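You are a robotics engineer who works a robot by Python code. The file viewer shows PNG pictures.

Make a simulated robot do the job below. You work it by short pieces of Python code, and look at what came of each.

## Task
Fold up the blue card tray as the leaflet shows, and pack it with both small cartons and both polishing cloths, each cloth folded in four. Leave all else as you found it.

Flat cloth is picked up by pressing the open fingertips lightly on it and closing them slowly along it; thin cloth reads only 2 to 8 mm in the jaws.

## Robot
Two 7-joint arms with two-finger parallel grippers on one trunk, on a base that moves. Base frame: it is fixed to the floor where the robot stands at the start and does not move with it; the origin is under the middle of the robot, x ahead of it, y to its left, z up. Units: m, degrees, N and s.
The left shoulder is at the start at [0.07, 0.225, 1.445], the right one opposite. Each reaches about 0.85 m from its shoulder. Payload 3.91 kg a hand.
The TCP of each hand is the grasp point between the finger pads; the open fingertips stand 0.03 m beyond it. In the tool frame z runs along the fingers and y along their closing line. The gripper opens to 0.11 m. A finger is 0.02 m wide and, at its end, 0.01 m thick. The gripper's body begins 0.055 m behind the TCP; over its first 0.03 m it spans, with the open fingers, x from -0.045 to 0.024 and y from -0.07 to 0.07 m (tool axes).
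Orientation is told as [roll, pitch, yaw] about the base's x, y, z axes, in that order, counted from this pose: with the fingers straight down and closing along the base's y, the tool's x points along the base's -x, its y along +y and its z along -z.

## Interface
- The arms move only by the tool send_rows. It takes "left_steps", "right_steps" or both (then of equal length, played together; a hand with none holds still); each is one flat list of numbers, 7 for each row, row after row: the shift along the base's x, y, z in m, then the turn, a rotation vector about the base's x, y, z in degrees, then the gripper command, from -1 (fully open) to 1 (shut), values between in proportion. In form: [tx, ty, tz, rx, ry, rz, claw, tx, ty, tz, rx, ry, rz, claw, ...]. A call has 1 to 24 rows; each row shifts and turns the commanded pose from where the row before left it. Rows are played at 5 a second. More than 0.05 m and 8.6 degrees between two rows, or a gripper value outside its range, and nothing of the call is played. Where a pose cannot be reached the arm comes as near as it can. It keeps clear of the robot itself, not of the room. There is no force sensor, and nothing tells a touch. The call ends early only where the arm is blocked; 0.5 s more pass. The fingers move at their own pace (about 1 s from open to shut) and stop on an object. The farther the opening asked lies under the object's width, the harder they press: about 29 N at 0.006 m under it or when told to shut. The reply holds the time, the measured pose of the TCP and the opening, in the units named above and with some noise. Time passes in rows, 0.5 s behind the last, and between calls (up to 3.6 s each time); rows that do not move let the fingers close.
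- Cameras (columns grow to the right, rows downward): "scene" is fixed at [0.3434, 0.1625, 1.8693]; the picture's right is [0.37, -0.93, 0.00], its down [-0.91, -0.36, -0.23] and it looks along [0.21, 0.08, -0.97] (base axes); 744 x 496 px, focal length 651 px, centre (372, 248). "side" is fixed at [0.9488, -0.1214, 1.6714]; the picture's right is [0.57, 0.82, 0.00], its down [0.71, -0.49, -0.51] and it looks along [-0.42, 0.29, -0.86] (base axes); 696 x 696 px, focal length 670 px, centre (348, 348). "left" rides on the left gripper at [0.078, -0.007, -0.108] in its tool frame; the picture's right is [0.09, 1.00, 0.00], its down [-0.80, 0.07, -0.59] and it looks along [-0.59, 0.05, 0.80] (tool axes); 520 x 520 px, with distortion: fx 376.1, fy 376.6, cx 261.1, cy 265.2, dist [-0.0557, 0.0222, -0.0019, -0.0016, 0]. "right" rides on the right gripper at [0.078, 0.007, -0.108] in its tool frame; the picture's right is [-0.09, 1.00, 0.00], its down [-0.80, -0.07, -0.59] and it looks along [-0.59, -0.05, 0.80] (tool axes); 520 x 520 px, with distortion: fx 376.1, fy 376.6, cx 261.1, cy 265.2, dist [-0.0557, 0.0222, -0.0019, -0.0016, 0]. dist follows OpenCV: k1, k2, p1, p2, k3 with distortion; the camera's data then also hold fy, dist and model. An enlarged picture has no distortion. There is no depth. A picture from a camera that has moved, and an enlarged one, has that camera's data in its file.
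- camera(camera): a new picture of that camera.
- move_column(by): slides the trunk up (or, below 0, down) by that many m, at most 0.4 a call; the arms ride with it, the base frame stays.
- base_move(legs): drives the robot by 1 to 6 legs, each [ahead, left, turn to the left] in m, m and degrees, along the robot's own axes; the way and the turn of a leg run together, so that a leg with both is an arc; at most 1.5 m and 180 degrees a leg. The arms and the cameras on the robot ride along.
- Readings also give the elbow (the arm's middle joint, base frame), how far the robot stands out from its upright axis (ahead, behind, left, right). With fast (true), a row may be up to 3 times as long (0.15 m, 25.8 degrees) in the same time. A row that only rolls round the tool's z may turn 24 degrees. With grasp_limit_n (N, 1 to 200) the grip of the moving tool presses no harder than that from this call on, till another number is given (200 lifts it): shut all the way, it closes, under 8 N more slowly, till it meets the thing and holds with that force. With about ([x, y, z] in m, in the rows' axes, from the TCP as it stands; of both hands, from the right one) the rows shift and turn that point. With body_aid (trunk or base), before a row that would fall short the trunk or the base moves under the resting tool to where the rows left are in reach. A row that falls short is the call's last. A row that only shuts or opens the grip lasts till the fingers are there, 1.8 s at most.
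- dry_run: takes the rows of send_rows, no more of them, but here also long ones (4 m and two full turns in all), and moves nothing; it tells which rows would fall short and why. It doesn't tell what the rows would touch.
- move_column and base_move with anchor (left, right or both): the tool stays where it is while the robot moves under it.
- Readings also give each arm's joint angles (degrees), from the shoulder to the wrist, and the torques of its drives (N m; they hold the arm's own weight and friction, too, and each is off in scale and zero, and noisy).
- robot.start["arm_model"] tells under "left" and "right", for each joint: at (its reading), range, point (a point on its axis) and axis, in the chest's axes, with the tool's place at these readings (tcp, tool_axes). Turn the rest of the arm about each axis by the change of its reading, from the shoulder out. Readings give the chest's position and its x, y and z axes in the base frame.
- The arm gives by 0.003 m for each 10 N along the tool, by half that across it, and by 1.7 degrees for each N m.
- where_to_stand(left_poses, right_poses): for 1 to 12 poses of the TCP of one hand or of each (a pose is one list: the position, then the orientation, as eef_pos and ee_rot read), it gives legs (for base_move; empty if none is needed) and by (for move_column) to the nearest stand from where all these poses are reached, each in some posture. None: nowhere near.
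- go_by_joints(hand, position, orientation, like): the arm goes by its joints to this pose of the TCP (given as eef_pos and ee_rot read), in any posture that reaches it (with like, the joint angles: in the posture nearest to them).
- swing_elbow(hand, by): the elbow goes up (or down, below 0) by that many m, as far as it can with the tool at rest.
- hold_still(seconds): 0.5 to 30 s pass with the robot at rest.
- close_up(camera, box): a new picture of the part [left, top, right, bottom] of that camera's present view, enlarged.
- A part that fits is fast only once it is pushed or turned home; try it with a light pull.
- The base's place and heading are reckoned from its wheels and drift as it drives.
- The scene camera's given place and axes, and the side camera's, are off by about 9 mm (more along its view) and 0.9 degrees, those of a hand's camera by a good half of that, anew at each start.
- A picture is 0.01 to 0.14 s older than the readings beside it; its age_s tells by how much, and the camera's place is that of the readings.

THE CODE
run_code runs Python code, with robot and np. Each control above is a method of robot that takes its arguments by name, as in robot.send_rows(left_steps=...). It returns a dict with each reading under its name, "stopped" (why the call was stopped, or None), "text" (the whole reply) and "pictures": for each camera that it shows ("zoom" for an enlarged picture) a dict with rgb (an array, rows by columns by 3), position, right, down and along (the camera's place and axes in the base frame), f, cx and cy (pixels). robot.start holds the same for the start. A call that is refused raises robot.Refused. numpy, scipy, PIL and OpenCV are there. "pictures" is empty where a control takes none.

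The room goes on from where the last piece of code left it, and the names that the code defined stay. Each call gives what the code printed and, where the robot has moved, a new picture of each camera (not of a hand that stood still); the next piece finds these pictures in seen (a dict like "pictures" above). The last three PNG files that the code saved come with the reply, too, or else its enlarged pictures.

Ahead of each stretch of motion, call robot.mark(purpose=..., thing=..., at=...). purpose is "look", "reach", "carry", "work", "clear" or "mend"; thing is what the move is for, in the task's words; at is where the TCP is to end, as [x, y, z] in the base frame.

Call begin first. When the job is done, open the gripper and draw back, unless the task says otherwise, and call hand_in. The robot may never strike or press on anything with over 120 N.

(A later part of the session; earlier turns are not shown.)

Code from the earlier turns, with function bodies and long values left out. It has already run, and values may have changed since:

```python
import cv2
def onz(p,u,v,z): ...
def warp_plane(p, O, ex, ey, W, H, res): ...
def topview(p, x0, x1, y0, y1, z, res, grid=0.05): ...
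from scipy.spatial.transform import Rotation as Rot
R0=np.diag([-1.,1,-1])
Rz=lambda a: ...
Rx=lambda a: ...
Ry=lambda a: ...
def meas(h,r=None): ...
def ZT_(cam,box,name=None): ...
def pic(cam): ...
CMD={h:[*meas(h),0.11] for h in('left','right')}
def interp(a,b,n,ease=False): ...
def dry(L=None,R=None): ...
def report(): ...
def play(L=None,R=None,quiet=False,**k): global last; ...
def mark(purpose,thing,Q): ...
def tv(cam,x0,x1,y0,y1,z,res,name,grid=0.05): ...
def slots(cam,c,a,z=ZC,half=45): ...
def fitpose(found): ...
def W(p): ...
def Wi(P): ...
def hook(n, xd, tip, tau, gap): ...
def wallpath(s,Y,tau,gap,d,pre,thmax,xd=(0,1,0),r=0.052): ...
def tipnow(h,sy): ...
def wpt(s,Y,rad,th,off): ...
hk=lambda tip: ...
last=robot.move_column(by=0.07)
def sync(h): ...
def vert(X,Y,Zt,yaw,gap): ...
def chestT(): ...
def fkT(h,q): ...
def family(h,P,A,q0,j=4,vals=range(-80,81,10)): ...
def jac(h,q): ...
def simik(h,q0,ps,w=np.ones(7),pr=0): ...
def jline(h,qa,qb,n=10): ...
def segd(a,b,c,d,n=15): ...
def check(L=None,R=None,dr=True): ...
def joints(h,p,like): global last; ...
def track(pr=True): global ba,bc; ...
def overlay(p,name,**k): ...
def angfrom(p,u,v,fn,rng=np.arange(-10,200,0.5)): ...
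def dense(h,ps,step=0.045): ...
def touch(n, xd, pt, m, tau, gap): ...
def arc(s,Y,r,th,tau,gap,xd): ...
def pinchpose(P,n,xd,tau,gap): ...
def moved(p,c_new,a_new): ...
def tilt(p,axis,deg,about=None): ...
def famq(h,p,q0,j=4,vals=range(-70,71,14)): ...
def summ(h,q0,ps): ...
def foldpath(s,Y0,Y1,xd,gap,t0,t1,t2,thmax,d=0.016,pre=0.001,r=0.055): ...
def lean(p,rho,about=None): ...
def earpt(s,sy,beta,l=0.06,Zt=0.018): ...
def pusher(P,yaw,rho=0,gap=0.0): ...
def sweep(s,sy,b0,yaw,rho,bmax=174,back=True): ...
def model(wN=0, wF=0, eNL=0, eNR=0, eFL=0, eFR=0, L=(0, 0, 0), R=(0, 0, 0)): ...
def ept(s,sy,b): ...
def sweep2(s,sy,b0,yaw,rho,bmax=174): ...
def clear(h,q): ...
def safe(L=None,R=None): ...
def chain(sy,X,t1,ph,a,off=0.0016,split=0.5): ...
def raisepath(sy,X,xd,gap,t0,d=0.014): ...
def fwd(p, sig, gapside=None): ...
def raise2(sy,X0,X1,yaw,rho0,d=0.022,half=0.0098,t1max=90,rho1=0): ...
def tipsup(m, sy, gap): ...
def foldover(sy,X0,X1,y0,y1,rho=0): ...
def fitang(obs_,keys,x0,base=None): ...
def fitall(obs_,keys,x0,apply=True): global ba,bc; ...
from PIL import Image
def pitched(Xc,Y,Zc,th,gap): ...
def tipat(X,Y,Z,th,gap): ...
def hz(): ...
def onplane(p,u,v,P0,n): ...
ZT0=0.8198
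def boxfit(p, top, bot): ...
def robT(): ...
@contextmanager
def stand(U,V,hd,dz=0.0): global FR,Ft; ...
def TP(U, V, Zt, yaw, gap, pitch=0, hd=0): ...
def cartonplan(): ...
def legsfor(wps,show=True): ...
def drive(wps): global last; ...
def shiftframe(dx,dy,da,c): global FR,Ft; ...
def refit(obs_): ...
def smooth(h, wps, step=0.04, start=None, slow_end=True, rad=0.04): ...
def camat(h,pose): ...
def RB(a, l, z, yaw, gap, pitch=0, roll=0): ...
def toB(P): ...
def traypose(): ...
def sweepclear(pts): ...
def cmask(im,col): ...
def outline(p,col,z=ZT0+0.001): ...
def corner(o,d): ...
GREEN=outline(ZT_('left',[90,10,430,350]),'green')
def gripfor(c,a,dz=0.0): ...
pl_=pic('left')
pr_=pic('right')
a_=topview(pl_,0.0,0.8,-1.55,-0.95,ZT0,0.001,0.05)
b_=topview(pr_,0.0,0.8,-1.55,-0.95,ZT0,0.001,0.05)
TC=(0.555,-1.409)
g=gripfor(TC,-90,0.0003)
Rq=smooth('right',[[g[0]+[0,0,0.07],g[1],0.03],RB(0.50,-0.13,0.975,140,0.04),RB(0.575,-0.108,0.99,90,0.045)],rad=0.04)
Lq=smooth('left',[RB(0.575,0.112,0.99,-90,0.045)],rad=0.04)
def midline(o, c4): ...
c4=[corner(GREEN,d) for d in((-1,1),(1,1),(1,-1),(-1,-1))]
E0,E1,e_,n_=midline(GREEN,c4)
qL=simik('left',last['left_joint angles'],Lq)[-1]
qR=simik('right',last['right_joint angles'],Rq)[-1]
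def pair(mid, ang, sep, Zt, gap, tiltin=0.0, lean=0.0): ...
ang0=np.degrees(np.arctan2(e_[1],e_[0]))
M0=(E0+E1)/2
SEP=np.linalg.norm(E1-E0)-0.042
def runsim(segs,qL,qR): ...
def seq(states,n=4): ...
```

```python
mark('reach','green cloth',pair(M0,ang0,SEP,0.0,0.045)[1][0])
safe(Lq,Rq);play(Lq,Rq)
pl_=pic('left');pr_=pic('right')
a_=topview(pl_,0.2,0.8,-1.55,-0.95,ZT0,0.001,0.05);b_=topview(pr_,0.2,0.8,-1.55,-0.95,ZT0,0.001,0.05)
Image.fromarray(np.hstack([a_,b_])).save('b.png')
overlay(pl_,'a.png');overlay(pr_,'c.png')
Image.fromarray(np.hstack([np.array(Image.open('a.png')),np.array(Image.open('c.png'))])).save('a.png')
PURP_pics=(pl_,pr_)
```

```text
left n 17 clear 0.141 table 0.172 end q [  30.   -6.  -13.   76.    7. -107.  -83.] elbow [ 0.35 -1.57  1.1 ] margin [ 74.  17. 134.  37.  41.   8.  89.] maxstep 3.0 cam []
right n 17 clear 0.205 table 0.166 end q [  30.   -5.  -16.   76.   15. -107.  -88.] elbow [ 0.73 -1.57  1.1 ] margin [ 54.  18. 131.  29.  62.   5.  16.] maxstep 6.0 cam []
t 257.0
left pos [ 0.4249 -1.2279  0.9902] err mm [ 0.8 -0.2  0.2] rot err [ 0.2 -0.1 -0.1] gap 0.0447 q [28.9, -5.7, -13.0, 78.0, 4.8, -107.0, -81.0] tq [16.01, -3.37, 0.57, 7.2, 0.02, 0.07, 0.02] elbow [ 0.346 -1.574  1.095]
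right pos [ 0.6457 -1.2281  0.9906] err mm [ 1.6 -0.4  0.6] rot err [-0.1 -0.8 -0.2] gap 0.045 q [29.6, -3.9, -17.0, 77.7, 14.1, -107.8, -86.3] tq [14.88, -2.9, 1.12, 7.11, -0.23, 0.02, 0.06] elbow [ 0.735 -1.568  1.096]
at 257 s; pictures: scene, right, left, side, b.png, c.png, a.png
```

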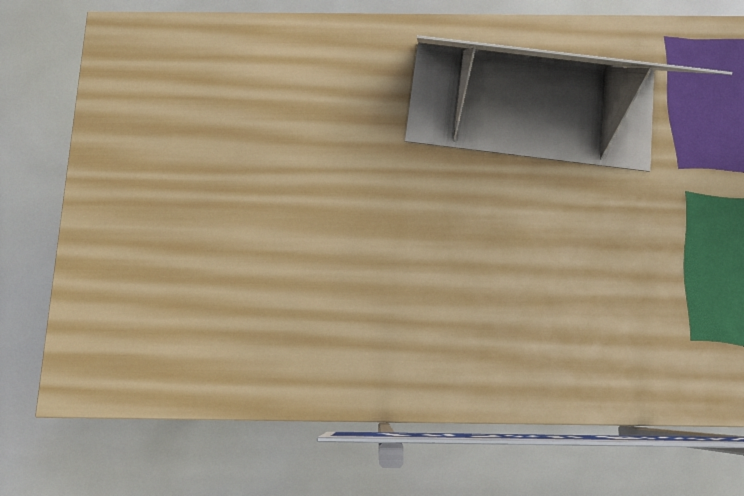

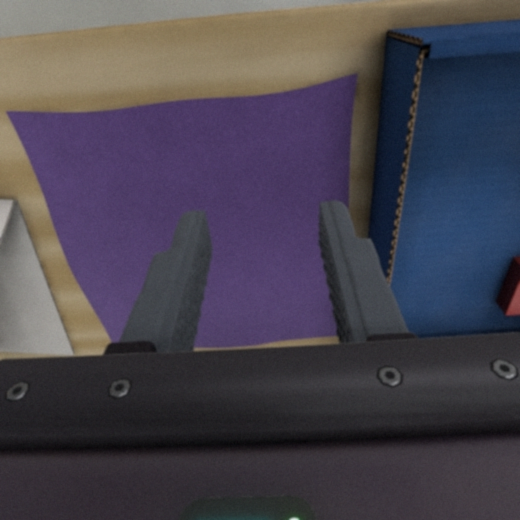

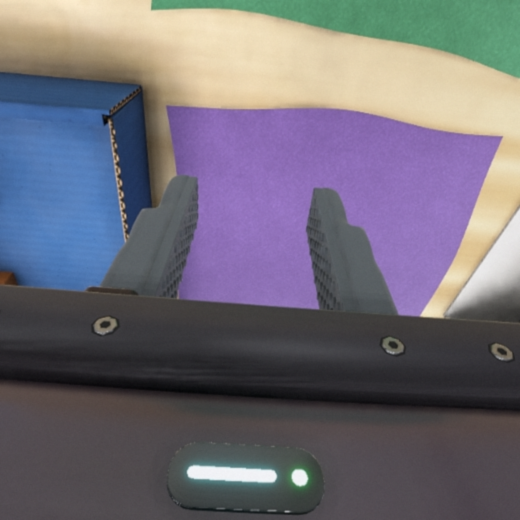

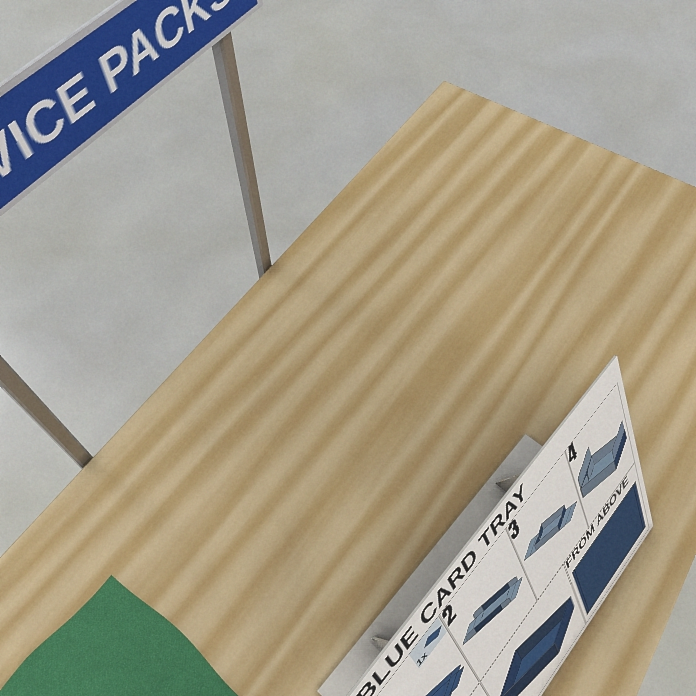

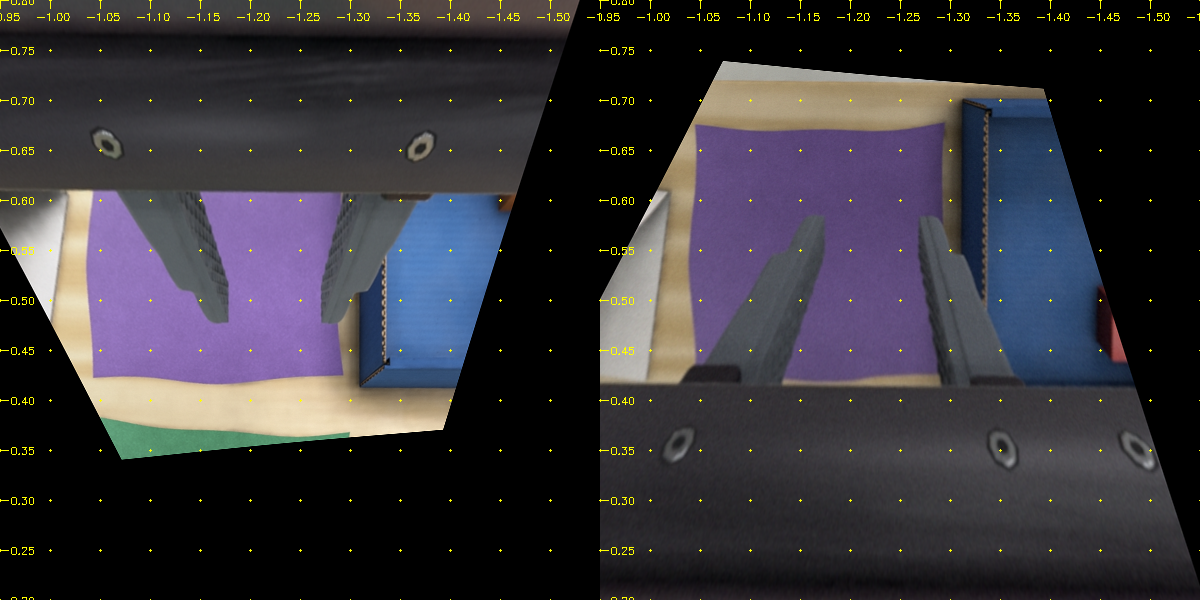

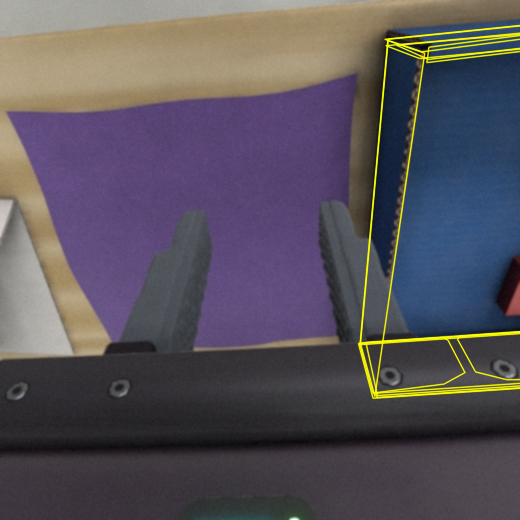

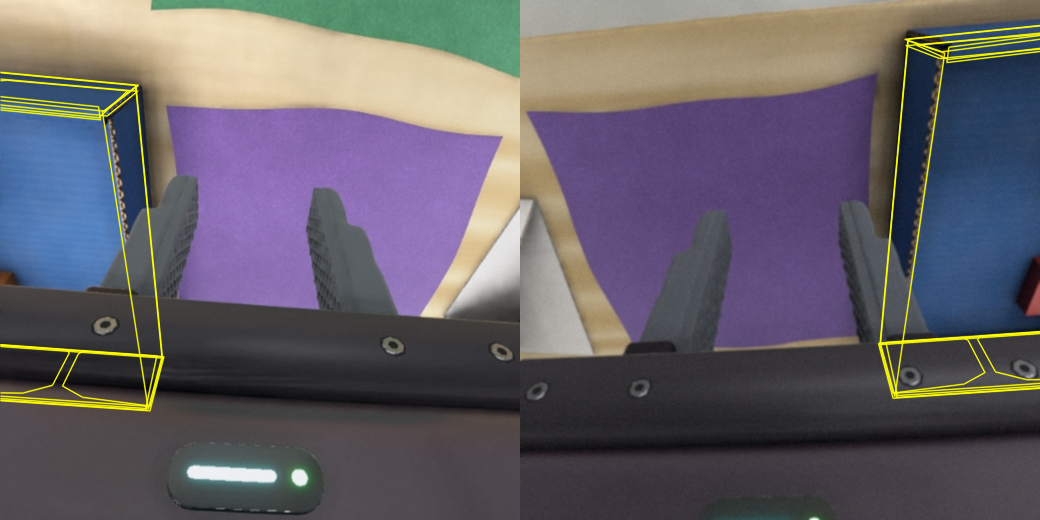

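```python
PURP=[onz(pl_,501,137,ZT0+.001),onz(pr_,7,112,ZT0+.001),onz(pr_,357,73,ZT0+.001),onz(pl_,167,106,ZT0+.001)];print(np.round(PURP,4))
drive([(0.255,-1.797,88)])
def both(name,U0=0.05,U1=0.45,V0=-1.5,V1=-1.0,z=None,res=0.0008):
    global pl_,pr_
    pl_=pic('left');pr_=pic('right');z=ZT0+0.001 if z is None else z
    # robot's view: U to the right, V up
    ims=[]
    for p in(pl_,pr_):
        w,h=int((U1-U0)/res),int((V1-V0)/res);im=warp_plane(p,[U0,V1,z],[1,0,0],[0,-1,0],w,h,res).copy()
        for u in np.arange(np.ceil(U0/0.05)*0.05,U1,0.05):
            for v in np.arange(np.ceil(V0/0.05)*0.05,V1,0.05): cv2.circle(im,(int((u-U0)/res),int((V1-v)/res)),1,(255,255,0),-1)
            cv2.putText(im,'%.2f'%u,(int((u-U0)/res)-14,12),0,0.35,(255,255,0))
        for v in np.arange(np.ceil(V0/0.05)*0.05,V1,0.05): cv2.putText(im,'%.2f'%v,(0,int((V1-v)/res)+4),0,0.35,(255,255,0))
        ims.append(im)
    Image.fromarray(np.hstack(ims)).save(name)
both('a.png')
for p in(pl_,pr_):
    o=outline(p,'green');print([corner(o,d).round(4) for d in((-1,1),(1,1),(1,-1),(-1,-1))])
```

```text
[[ 0.423  -1.0447  0.8208]
 [ 0.6758 -1.0459  0.8208]
 [ 0.6784 -1.2938  0.8208]
 [ 0.4252 -1.292   0.8208]]
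legs [[0.001, 0.281, -2.001]] min dist to table 0.299
stopped None t 258.9 at [ 0.262 -1.794 88.401]
left pos [ 0.1646 -1.2188  0.9897] err mm [ 0.8 -0.3  0.2] rot err [ 0.2 -0.1 -0.1] gap 0.0447 q [29.0, -5.7, -13.2, 77.8, 4.9, -106.9, -80.8] tq [16.31, -4.01, -0.19, 7.23, 0.03, 0.04, 0.05] elbow [ 0.077 -1.562  1.095]
right pos [ 0.3859 -1.2262  0.991 ] err mm [ 1.6 -0.5  0.6] rot err [-0.1 -0.8 -0.2] gap 0.045 q [29.5, -3.8, -16.8, 77.8, 14.1, -107.8, -86.5] tq [14.96, -2.24, 1.45, 7.02, -0.16, -0.01, 0.07] elbow [ 0.468 -1.569  1.095]
[array([ 0.1284, -1.0405,  0.8208]), array([ 0.3541, -1.0488,  0.8208]), array([ 0.3461, -1.2861,  0.8208]), array([ 0.115 , -1.2791,  0.8208])]
[array([ 0.1834, -1.0376,  0.8208]), array([ 0.3791, -1.0511,  0.8208]), array([ 0.3646, -1.2967,  0.8208]), array([ 0.1551, -1.2773,  0.8208])]
at 259 s; pictures: scene, right, left, side, a.png
```

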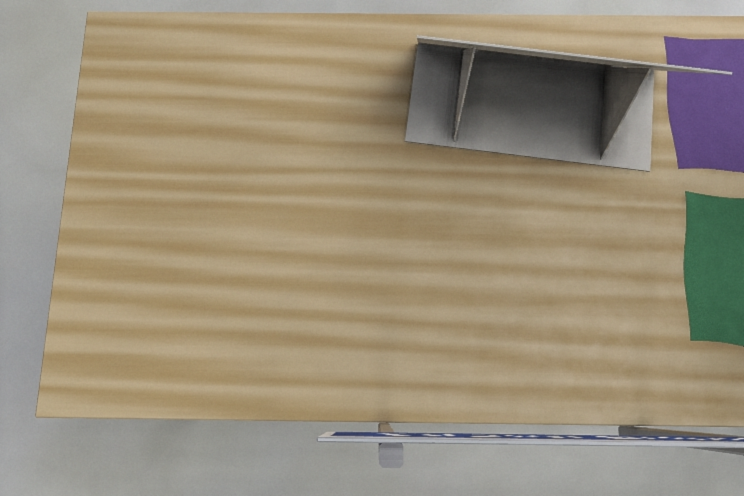

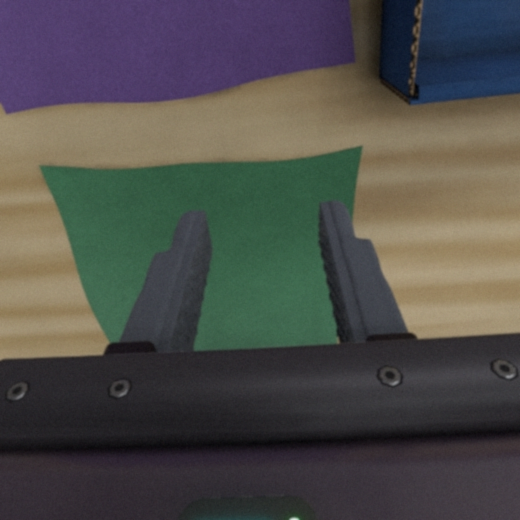

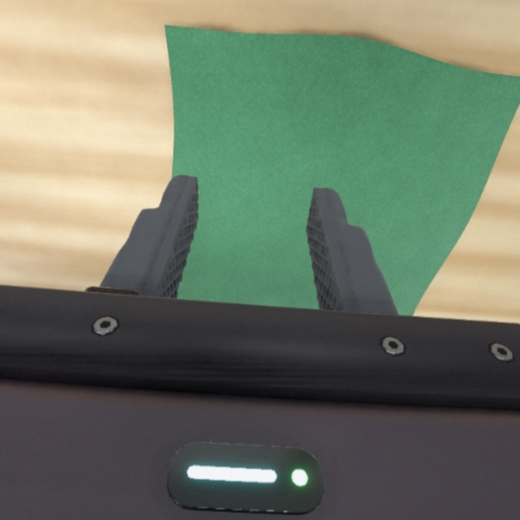

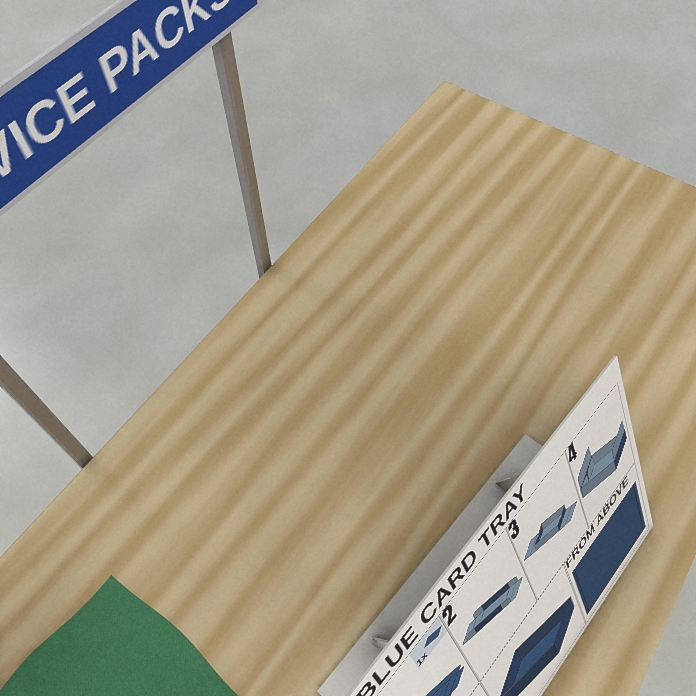

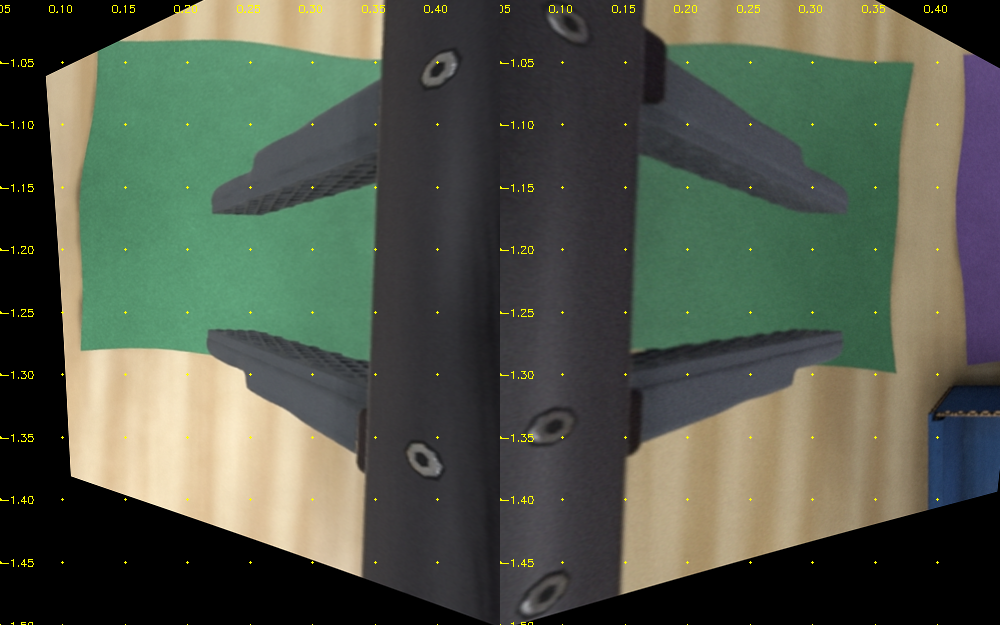

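```python
shiftframe(0.003,-0.0025,0,np.zeros(3))
def column(by):
    global last
    rel={h:CMD[h][0]-meas(h)[0] for h in CMD}
    last=robot.move_column(by=by)
    for h in CMD: CMD[h]=[meas(h)[0]+rel[h],CMD[h][1],CMD[h][2]]
    print('stopped',last['stopped'],'chest',last['chest position']);report()
for h in CMD: sync(h)
GP=0.044
mark('reach','green cloth',pair(M0,ang0,SEP,0.0,GP)[1][0])
column(-0.09)
pre=pair(M0,ang0,SEP,0.012,GP);hi=pair(M0,ang0,SEP,0.03,GP)
Lq=smooth('left',[hi[0],pre[0]],step=0.025,rad=0.02);Rq=smooth('right',[hi[1],pre[1]],step=0.025,rad=0.02)
safe(Lq,Rq);play(Lq,Rq,grasp_limit_n=200)
both('a.png')
```

```text
stopped None chest [1.1077, -0.8511, 1.2564]
left pos [ 0.1699 -1.2216  0.901 ] err mm [0. 0. 0.] rot err [ 0.   0.2 -0. ] gap 0.0447 q [28.9, -5.7, -12.8, 77.9, 4.3, -106.9, -80.6] tq [15.29, -2.6, 0.64, 7.13, -0.01, 0.11, -0.02] elbow [ 0.08  -1.565  1.005]
right pos [ 0.3909 -1.2292  0.9018] err mm [0. 0. 0.] rot err [0.  0.2 0. ] gap 0.045 q [29.7, -3.9, -17.0, 77.7, 14.0, -107.8, -86.2] tq [14.84, -3.2, 1.06, 6.88, -0.15, 0.03, 0.07] elbow [ 0.47  -1.571  1.006]
left n 6 clear 0.171 table 0.131 end q [ 41.  -5.  -6.  53.   2. -94. -86.] elbow [ 0.08 -1.51  1.04] margin [ 97.  17. 136.  51.  80.  10.  86.] maxstep 6.0 cam []
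right n 6 clear 0.117 table 0.133 end q [ 43. -12. -14.  49.  14. -93. -83.] elbow [ 0.43 -1.52  1.05] margin [ 98.  11. 130.  47.  70.   9.  86.] maxstep 7.0 cam []
t 262.1
left pos [ 0.1384 -1.1572  0.8601] err mm [-0.4  0.8 -1.7] rot err [-0.1 -0.2  0. ] gap 0.0447 q [40.4, -5.5, -6.3, 54.3, 0.9, -94.8, -84.8] tq [18.39, -1.37, 0.22, 7.9, -0.04, 0.02, 0.0] elbow [ 0.077 -1.518  1.042]
right pos [ 0.3477 -1.1719  0.8604] err mm [-0.5  0.2 -1.4] rot err [0.  0.1 0. ] gap 0.045 q [41.6, -11.4, -13.7, 50.9, 13.0, -93.6, -82.9] tq [17.39, -3.66, 0.52, 7.09, -0.24, 0.01, 0.06] elbow [ 0.432 -1.526  1.05 ]
at 262 s; pictures: scene, right, left, side, a.png
```

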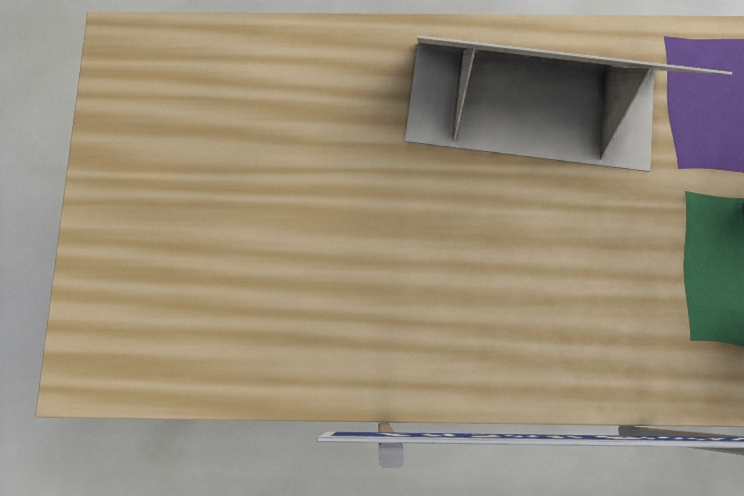

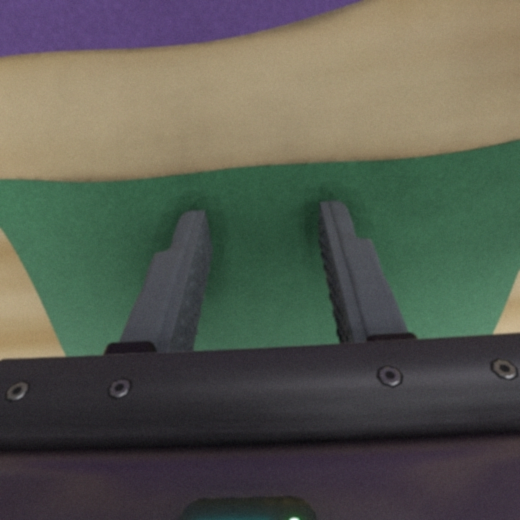

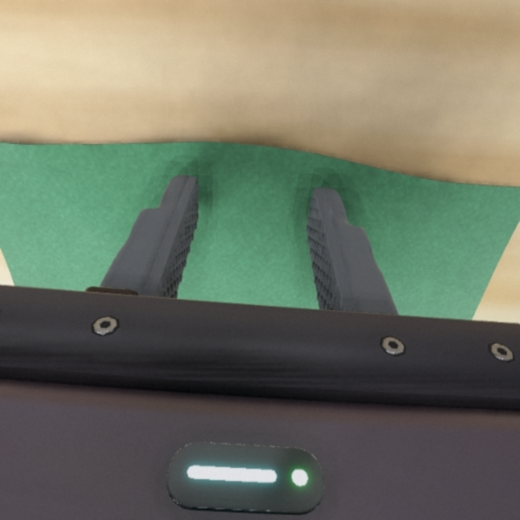

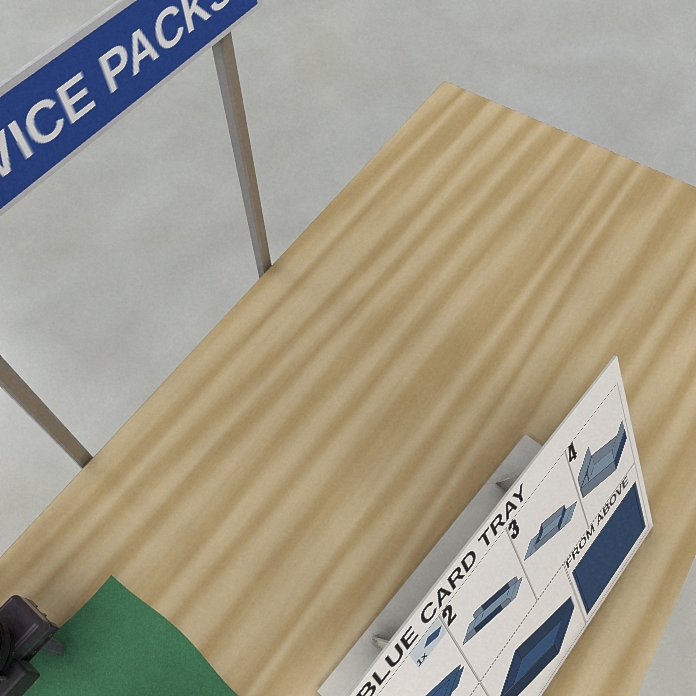

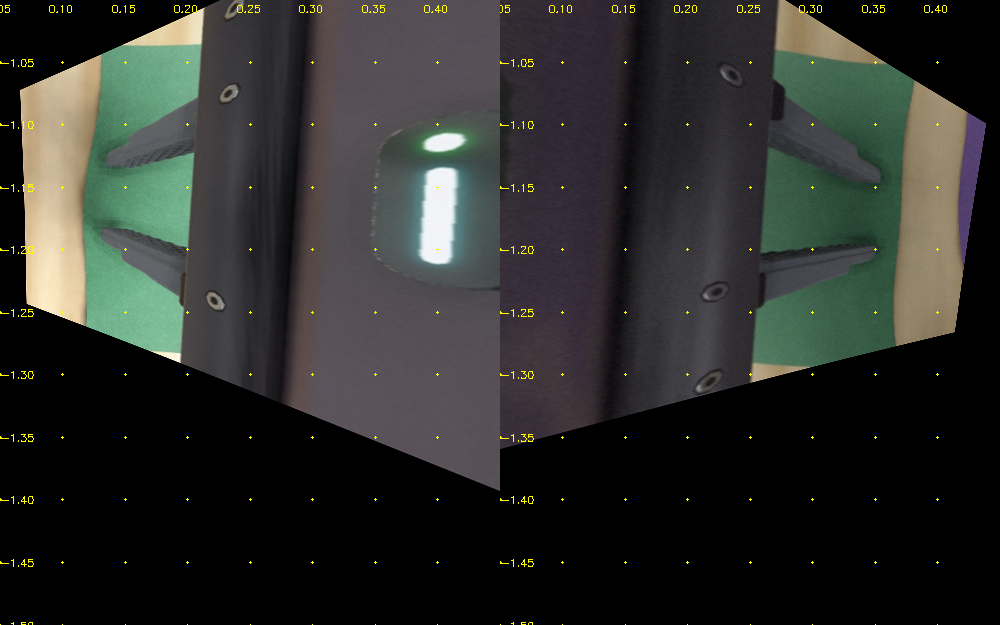

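```python
dn_=pair(M0,ang0,SEP,-0.001,GP)
play(interp(CMD['left'],dn_[0],3,True),interp(CMD['right'],dn_[1],3,True))
gs=np.linspace(GP,0.016,8)[1:]
mark('work','green cloth: pinch its middle line',dn_[1][0])
play([[dn_[0][0]+[0,0,1e-5*(i%2)],dn_[0][1],g] for i,g in enumerate(gs)],[[dn_[1][0]+[0,0,1e-5*(i%2)],dn_[1][1],g] for i,g in enumerate(gs)])
def two(name,box=(110,60,410,360)):
    Image.fromarray(np.hstack([ZT_('left',list(box))['rgb'],ZT_('right',list(box))['rgb']])).save(name)
two('a.png')
```

```text
t 263.4
left pos [ 0.1382 -1.1575  0.8513] err mm [-0.6  0.6  2.5] rot err [ 0.1 -0.   0.1] gap 0.0447 q [40.7, -5.4, -6.4, 52.3, 0.7, -93.0, -84.6] tq [14.85, -2.27, -0.23, 5.2, -0.01, 0.06, 0.06] elbow [ 0.078 -1.517  1.043]
right pos [ 0.3477 -1.1716  0.8513] err mm [-0.4  0.5  2.5] rot err [0.1 0.1 0. ] gap 0.035 q [42.0, -11.7, -13.1, 48.4, 12.5, -91.5, -82.7] tq [14.24, -3.35, 0.21, 4.73, -0.21, 0.14, 0.12] elbow [ 0.432 -1.524  1.052]
t 267.6
left pos [ 0.1388 -1.1575  0.8513] err mm [-0.1  0.6  2.5] rot err [ 0.3  0.2 -0.3] gap 0.0137 q [40.5, -5.4, -6.7, 52.5, 0.5, -92.9, -84.6] tq [14.33, -1.01, -0.06, 5.57, -0.01, 0.01, 0.03] elbow [ 0.078 -1.517  1.043]
right pos [ 0.3477 -1.1717  0.8513] err mm [-0.4  0.4  2.5] rot err [0.2 0.1 0.1] gap 0.0148 q [41.9, -11.7, -13.1, 48.6, 12.4, -91.5, -82.7] tq [14.34, -3.14, 0.16, 5.18, -0.14, 0.06, 0.11] elbow [ 0.432 -1.524  1.052]
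at 268 s; pictures: scene, right, left, side, a.png
```

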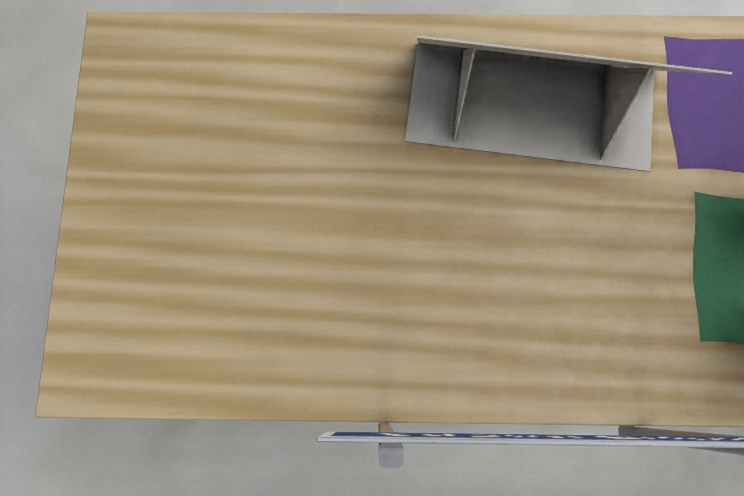

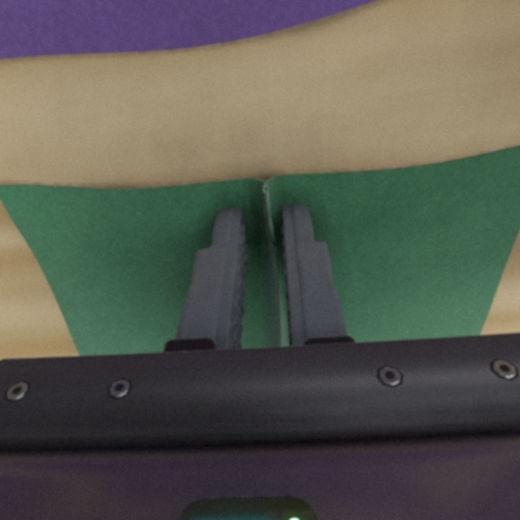

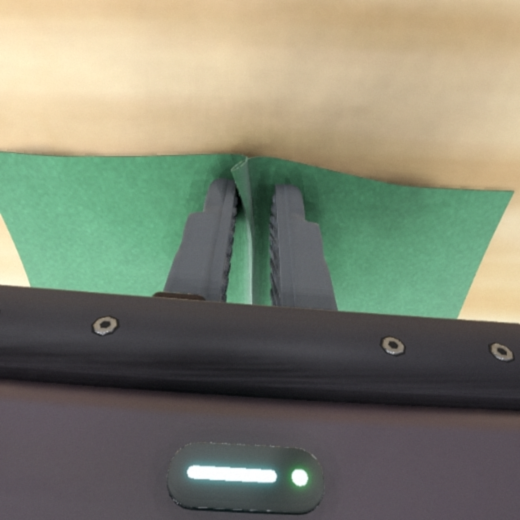

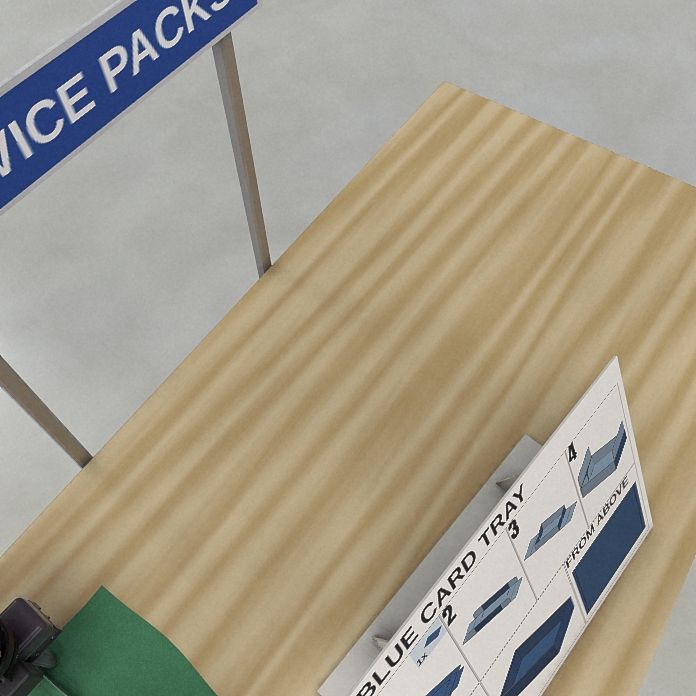

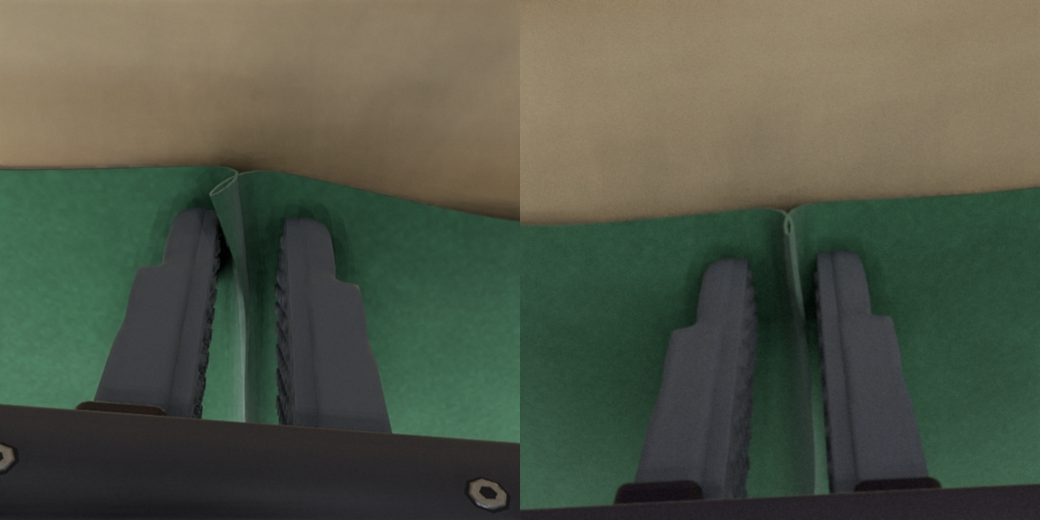

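```python
def hold(st,gs): return [[st[0][0],st[0][1],g] for g in gs],[[st[1][0],st[1][1],g] for g in gs]
play(*hold(dn_,[0.011,0.006,0.0]))
up_=pair(M0,ang0,SEP,0.022,0.0)
mark('work','green cloth: lift by its middle line',pair(M0,ang0,SEP,0.14,0)[1][0])
play(interp(CMD['left'],up_[0],3,True),interp(CMD['right'],up_[1],3,True))
two('a.png')
```

```text
t 269.6
left pos [ 0.1388 -1.1574  0.8513] err mm [-0.1  0.7  2.5] rot err [ 0.3  0.2 -0.3] gap 0.0021 q [40.5, -5.4, -6.7, 52.5, 0.5, -92.9, -84.5] tq [14.78, -1.37, 0.31, 5.68, -0.01, 0.2, 0.01] elbow [ 0.078 -1.517  1.043]
right pos [ 0.3478 -1.1712  0.8512] err mm [-0.4  0.9  2.4] rot err [0.4 0.1 0.1] gap 0.002 q [41.9, -11.6, -13.2, 48.7, 12.4, -91.3, -82.6] tq [13.64, -3.15, 0.19, 5.32, -0.15, -0.01, 0.11] elbow [ 0.432 -1.525  1.051]
t 271.2
left pos [ 0.1385 -1.1579  0.8701] err mm [-0.4  0.2 -1.7] rot err [ 0.2  0.2 -0.3] gap 0.002 q [40.2, -5.3, -6.7, 56.3, 0.2, -96.3, -84.3] tq [18.5, -1.55, 0.3, 7.45, 0.04, 0.06, 0.01] elbow [ 0.077 -1.519  1.041]
right pos [ 0.3476 -1.1718  0.8704] err mm [-0.5  0.4 -1.4] rot err [0.2 0.1 0.1] gap 0.002 q [41.5, -11.2, -14.0, 52.7, 12.5, -95.0, -82.4] tq [17.37, -4.32, 0.07, 7.58, -0.06, -0.14, 0.15] elbow [ 0.434 -1.527  1.05 ]
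at 271 s; pictures: scene, right, left, side, a.png
```

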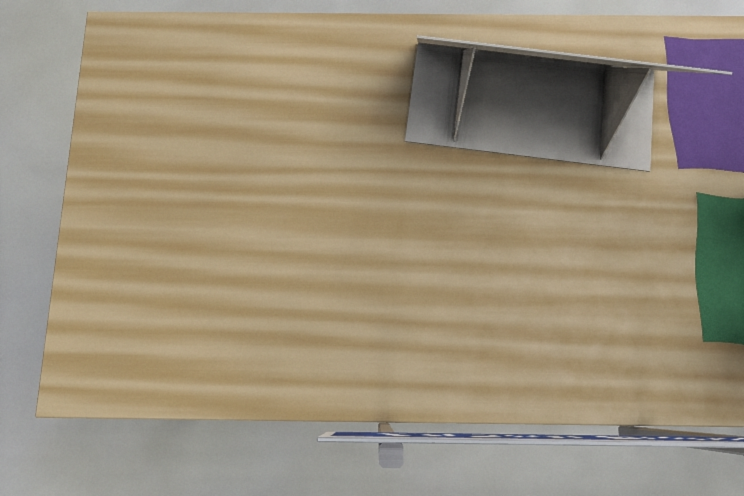

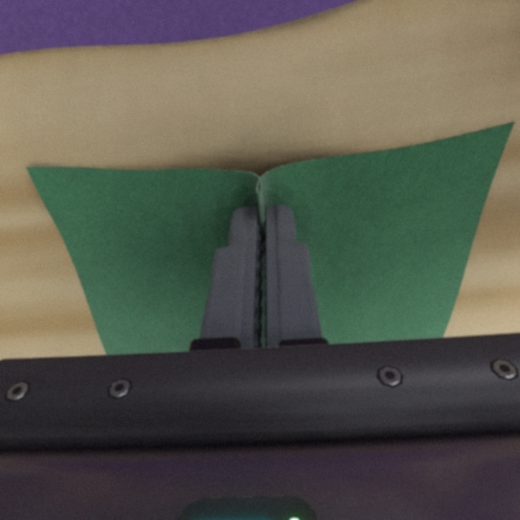

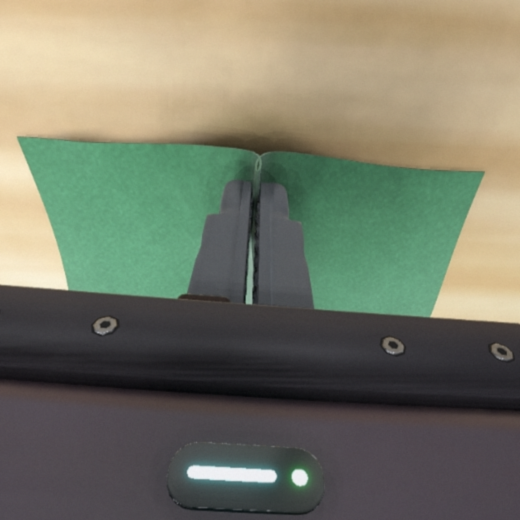

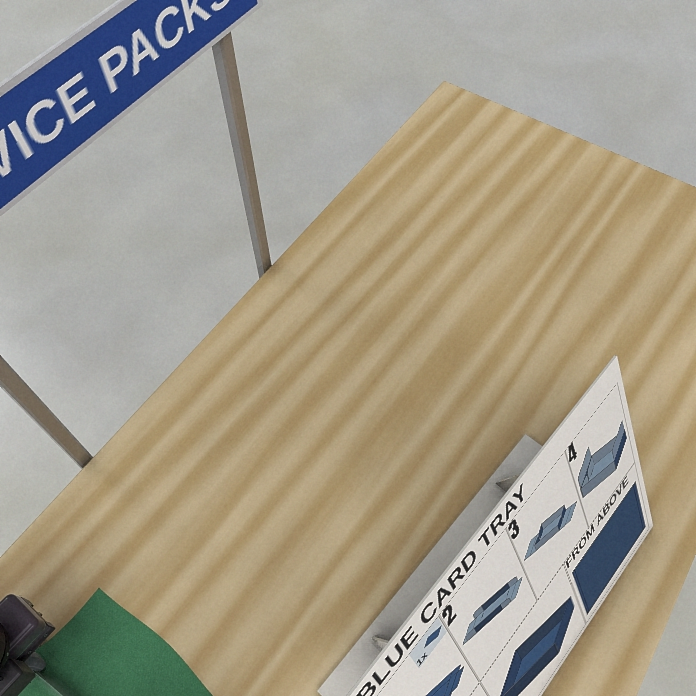

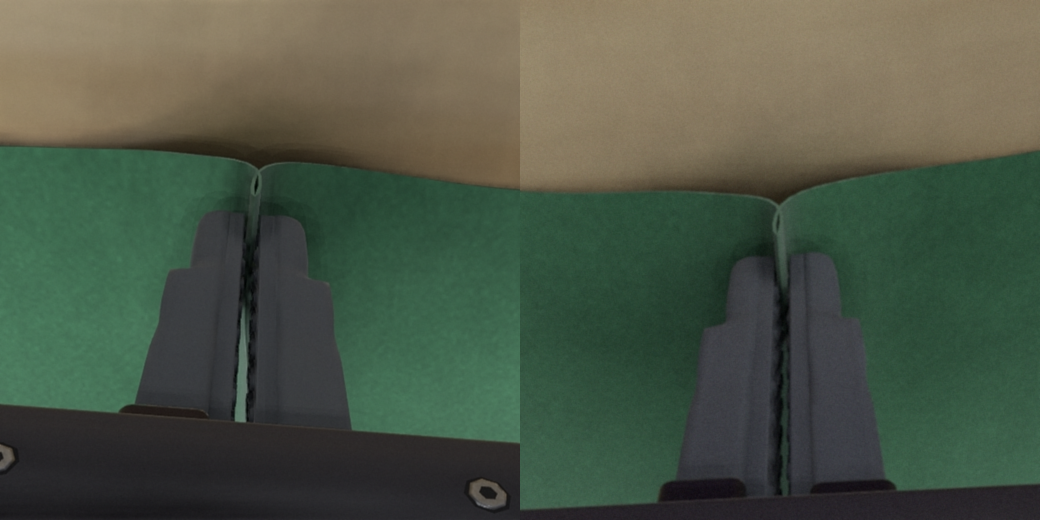

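```python
column(0.112)
two('a.png',(60,0,460,400))
Image.fromarray(ZT_('side',[0,496,200,696])['rgb']).save('b.png')
```

```text
stopped None chest [1.1065, -0.8495, 1.3686]
left pos [ 0.1378 -1.1582  0.9812] err mm [-0.4  0.2 -1.7] rot err [ 0.2  0.1 -0.3] gap 0.002 q [39.9, -5.3, -7.0, 56.6, 2.1, -96.3, -86.0] tq [18.84, -1.44, 0.32, 7.97, 0.07, -0.1, -0.01] elbow [ 0.077 -1.52   1.152]
right pos [ 0.3477 -1.1719  0.9809] err mm [-0.5  0.4 -1.4] rot err [0.1 0.1 0.1] gap 0.002 q [41.4, -11.4, -14.5, 52.5, 15.5, -94.9, -84.9] tq [18.05, -3.4, 0.17, 7.58, -0.11, -0.14, 0.1] elbow [ 0.433 -1.527  1.162]
at 273 s; pictures: scene, right, left, side, a.png, b.png
```

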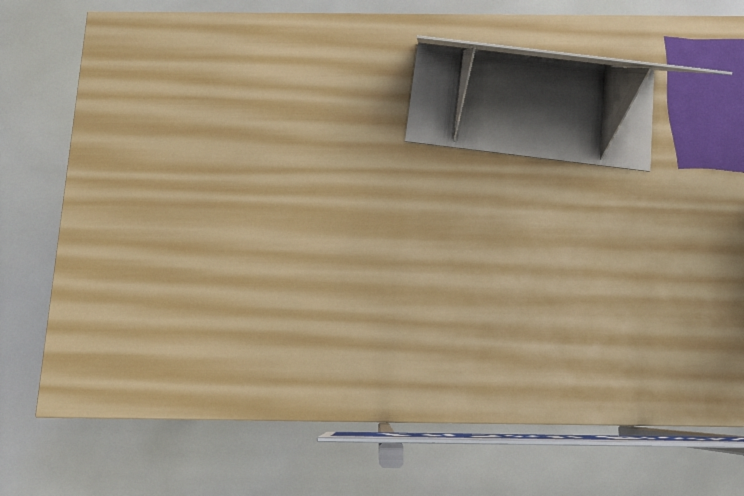

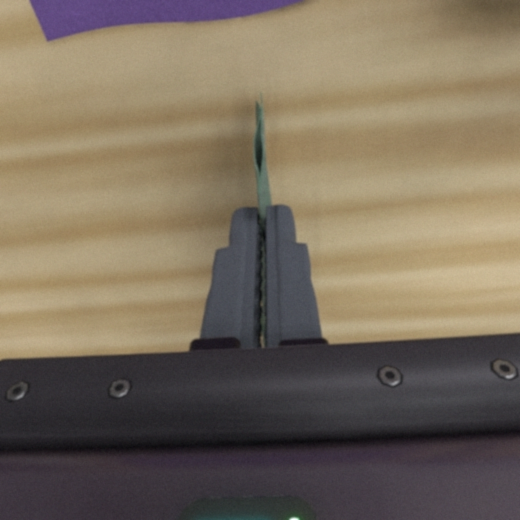

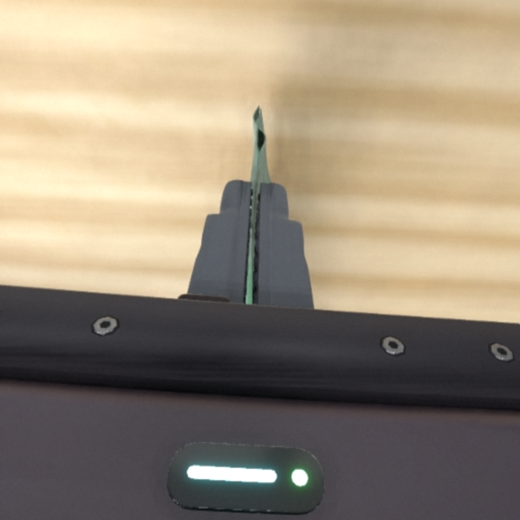

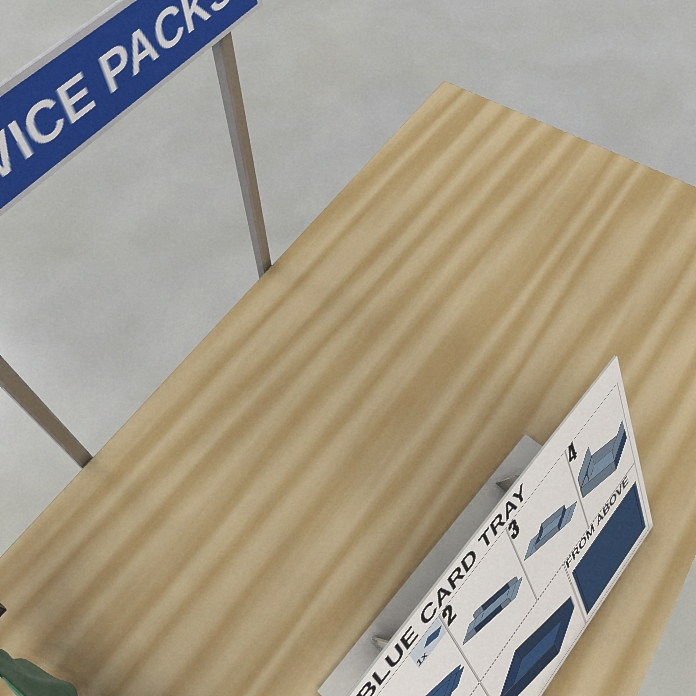

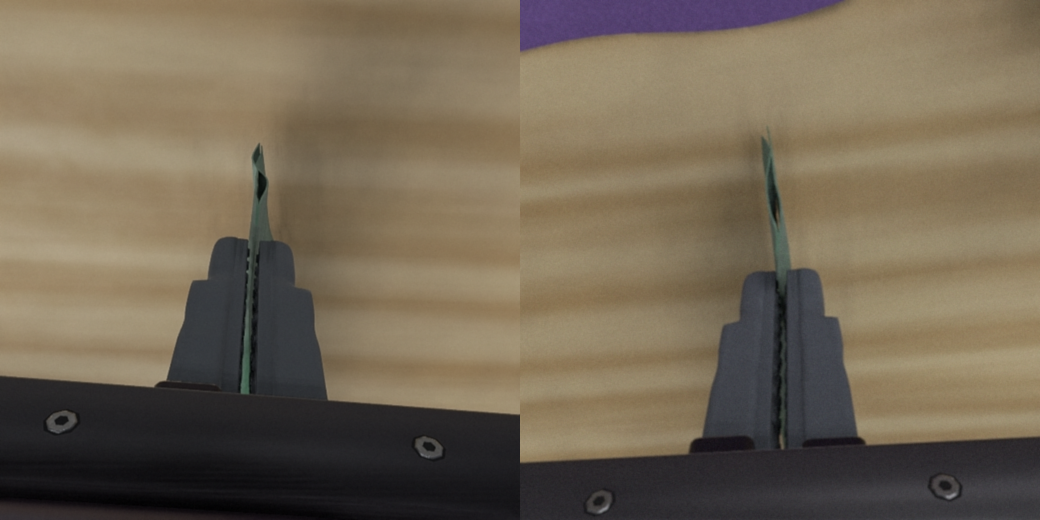

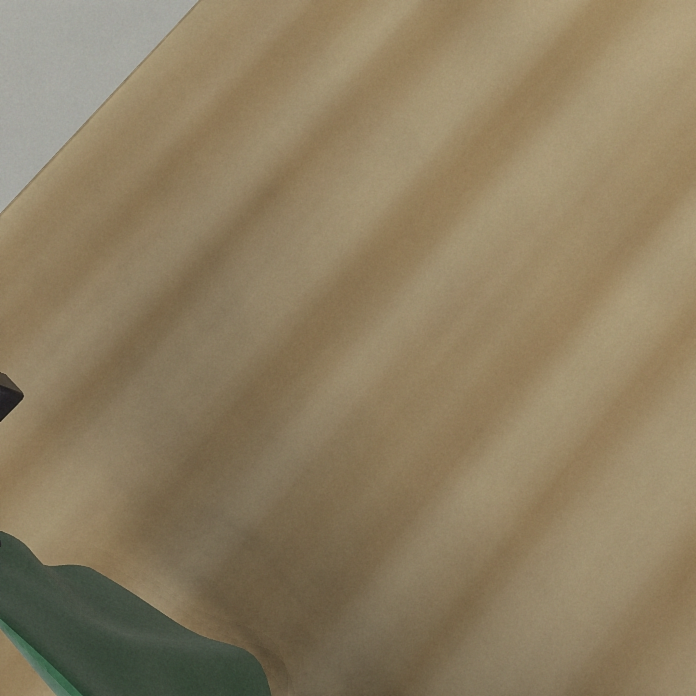

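```python
def pairpath(keys,step=0.035):
    # keys: (mid(2), ang, sep, Zt, gap, tiltin, lean); piecewise-linear in these, corner-smoothed, sampled by the hands' travel
    K=np.array([[k[0][0],k[0][1],*k[1:]]+[0]*(7-len(k)) for k in keys],float);fine=[K[0]]
    mk=lambda x:pair(x[:2],x[2],x[3],x[4],x[5],x[6],x[7])
    for a,b in zip(K[:-1],K[1:]):
        A_,B_=mk(a),mk(b);L=max(max(np.linalg.norm(A_[i][0]-B_[i][0]),np.degrees(Rot.from_matrix(B_[i][1]@A_[i][1].T).magnitude())/7*step) for i in(0,1))
        n=max(1,int(round(L/0.001)));fine+=[a+(b-a)*(i+1)/n for i in range(n)]
    F=np.array(fine);n=len(F);Q=F.copy()
    for i in range(n):
        m=min(12,i,n-1-i);Q[i]=F[i-m:i+m+1].mean(0)
    N=int(np.ceil((n-1)*0.001/step*1.2))+1;t=np.linspace(0,1,N+1)[1:];s=0.6*t+0.4*(3*t*t-2*t**3)
    out=[mk(Q[i]) for i in np.round(s*(n-1)).astype(int)]
    return [o[0] for o in out],[o[1] for o in out]
TH1=56.0;dr_=np.array([np.sin(np.radians(TH1)),-np.cos(np.radians(TH1)),0])
m2=RB(0.44,-0.02,0,0,0)[0];m1=m2-0.125*dr_
Z0=CMD['left'][0][2]-0.03-ZT0;print(Z0,m1,m2)
turnL,turnR=pairpath([(M0,ang0,SEP,Z0,0),(m1,TH1,SEP,0.122,0)],0.03)
layk=[(m1+d*dr_,TH1,SEP,z,0) for d,z in((0,0.122),(0.012,0.105),(0.04,0.08),(0.07,0.052),(0.098,0.026),(0.115,0.012),(0.125,0.007))]
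layL,layR=pairpath(layk,0.018)
check(turnL+layL,turnR+layR)
runsim([('turn',(turnL,turnR)),('lay',(layL,layR))],last['left_joint angles'],last['right_joint angles'])
```

```text
0.1331 [ 0.1942 -1.2871  0.    ] [ 0.2978 -1.357   0.    ]
left n 25 clear 0.140 table 0.167 end q [ -4.   3. -41.  95.  35. -90. -27.] elbow [ 0.04 -1.73  1.07] margin [ 62.  18. 106.  35.  49.   5.  88.] maxstep 6.0 cam [13, 14, 15, 16, 17, 18]
right n 25 clear 0.118 table 0.167 end q [  21.   -5.  -16.   64.  -15.  -85. -116.] elbow [ 0.47 -1.61  1.1 ] margin [ 87.   6. 129.  45.  69.  20.  56.] maxstep 3.0 cam []
every row is in reach
turn L q0 [ 40  -5  -7  57   2 -96 -86] end [   3   10  -26  109   31 -110  -37] J2 -5..10 J6 -110..-98 J5 4..31 margin 5 clear 0.14 step 6
     R q0 [ 41 -11 -14  52  16 -95 -85] end [  42  -17  -18   47  -10  -92 -113] J2 -17..-12 J6 -95..-92 J5 -10..14 margin 6 clear 0.12 step 3
lay L q0 [   3   10  -26  109   31 -110  -37] end [ -4   3 -41  95  35 -90 -27] J2 3..10 J6 -109..-90 J5 32..35 margin 6 clear 0.32 step 2
    R q0 [  42  -17  -18   47  -10  -92 -113] end [  21   -5  -16   64  -15  -85 -116] J2 -16..-5 J6 -92..-85 J5 -15..-10 margin 7 clear 0.16 step 2
at 274 s; pictures: scene, side
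```

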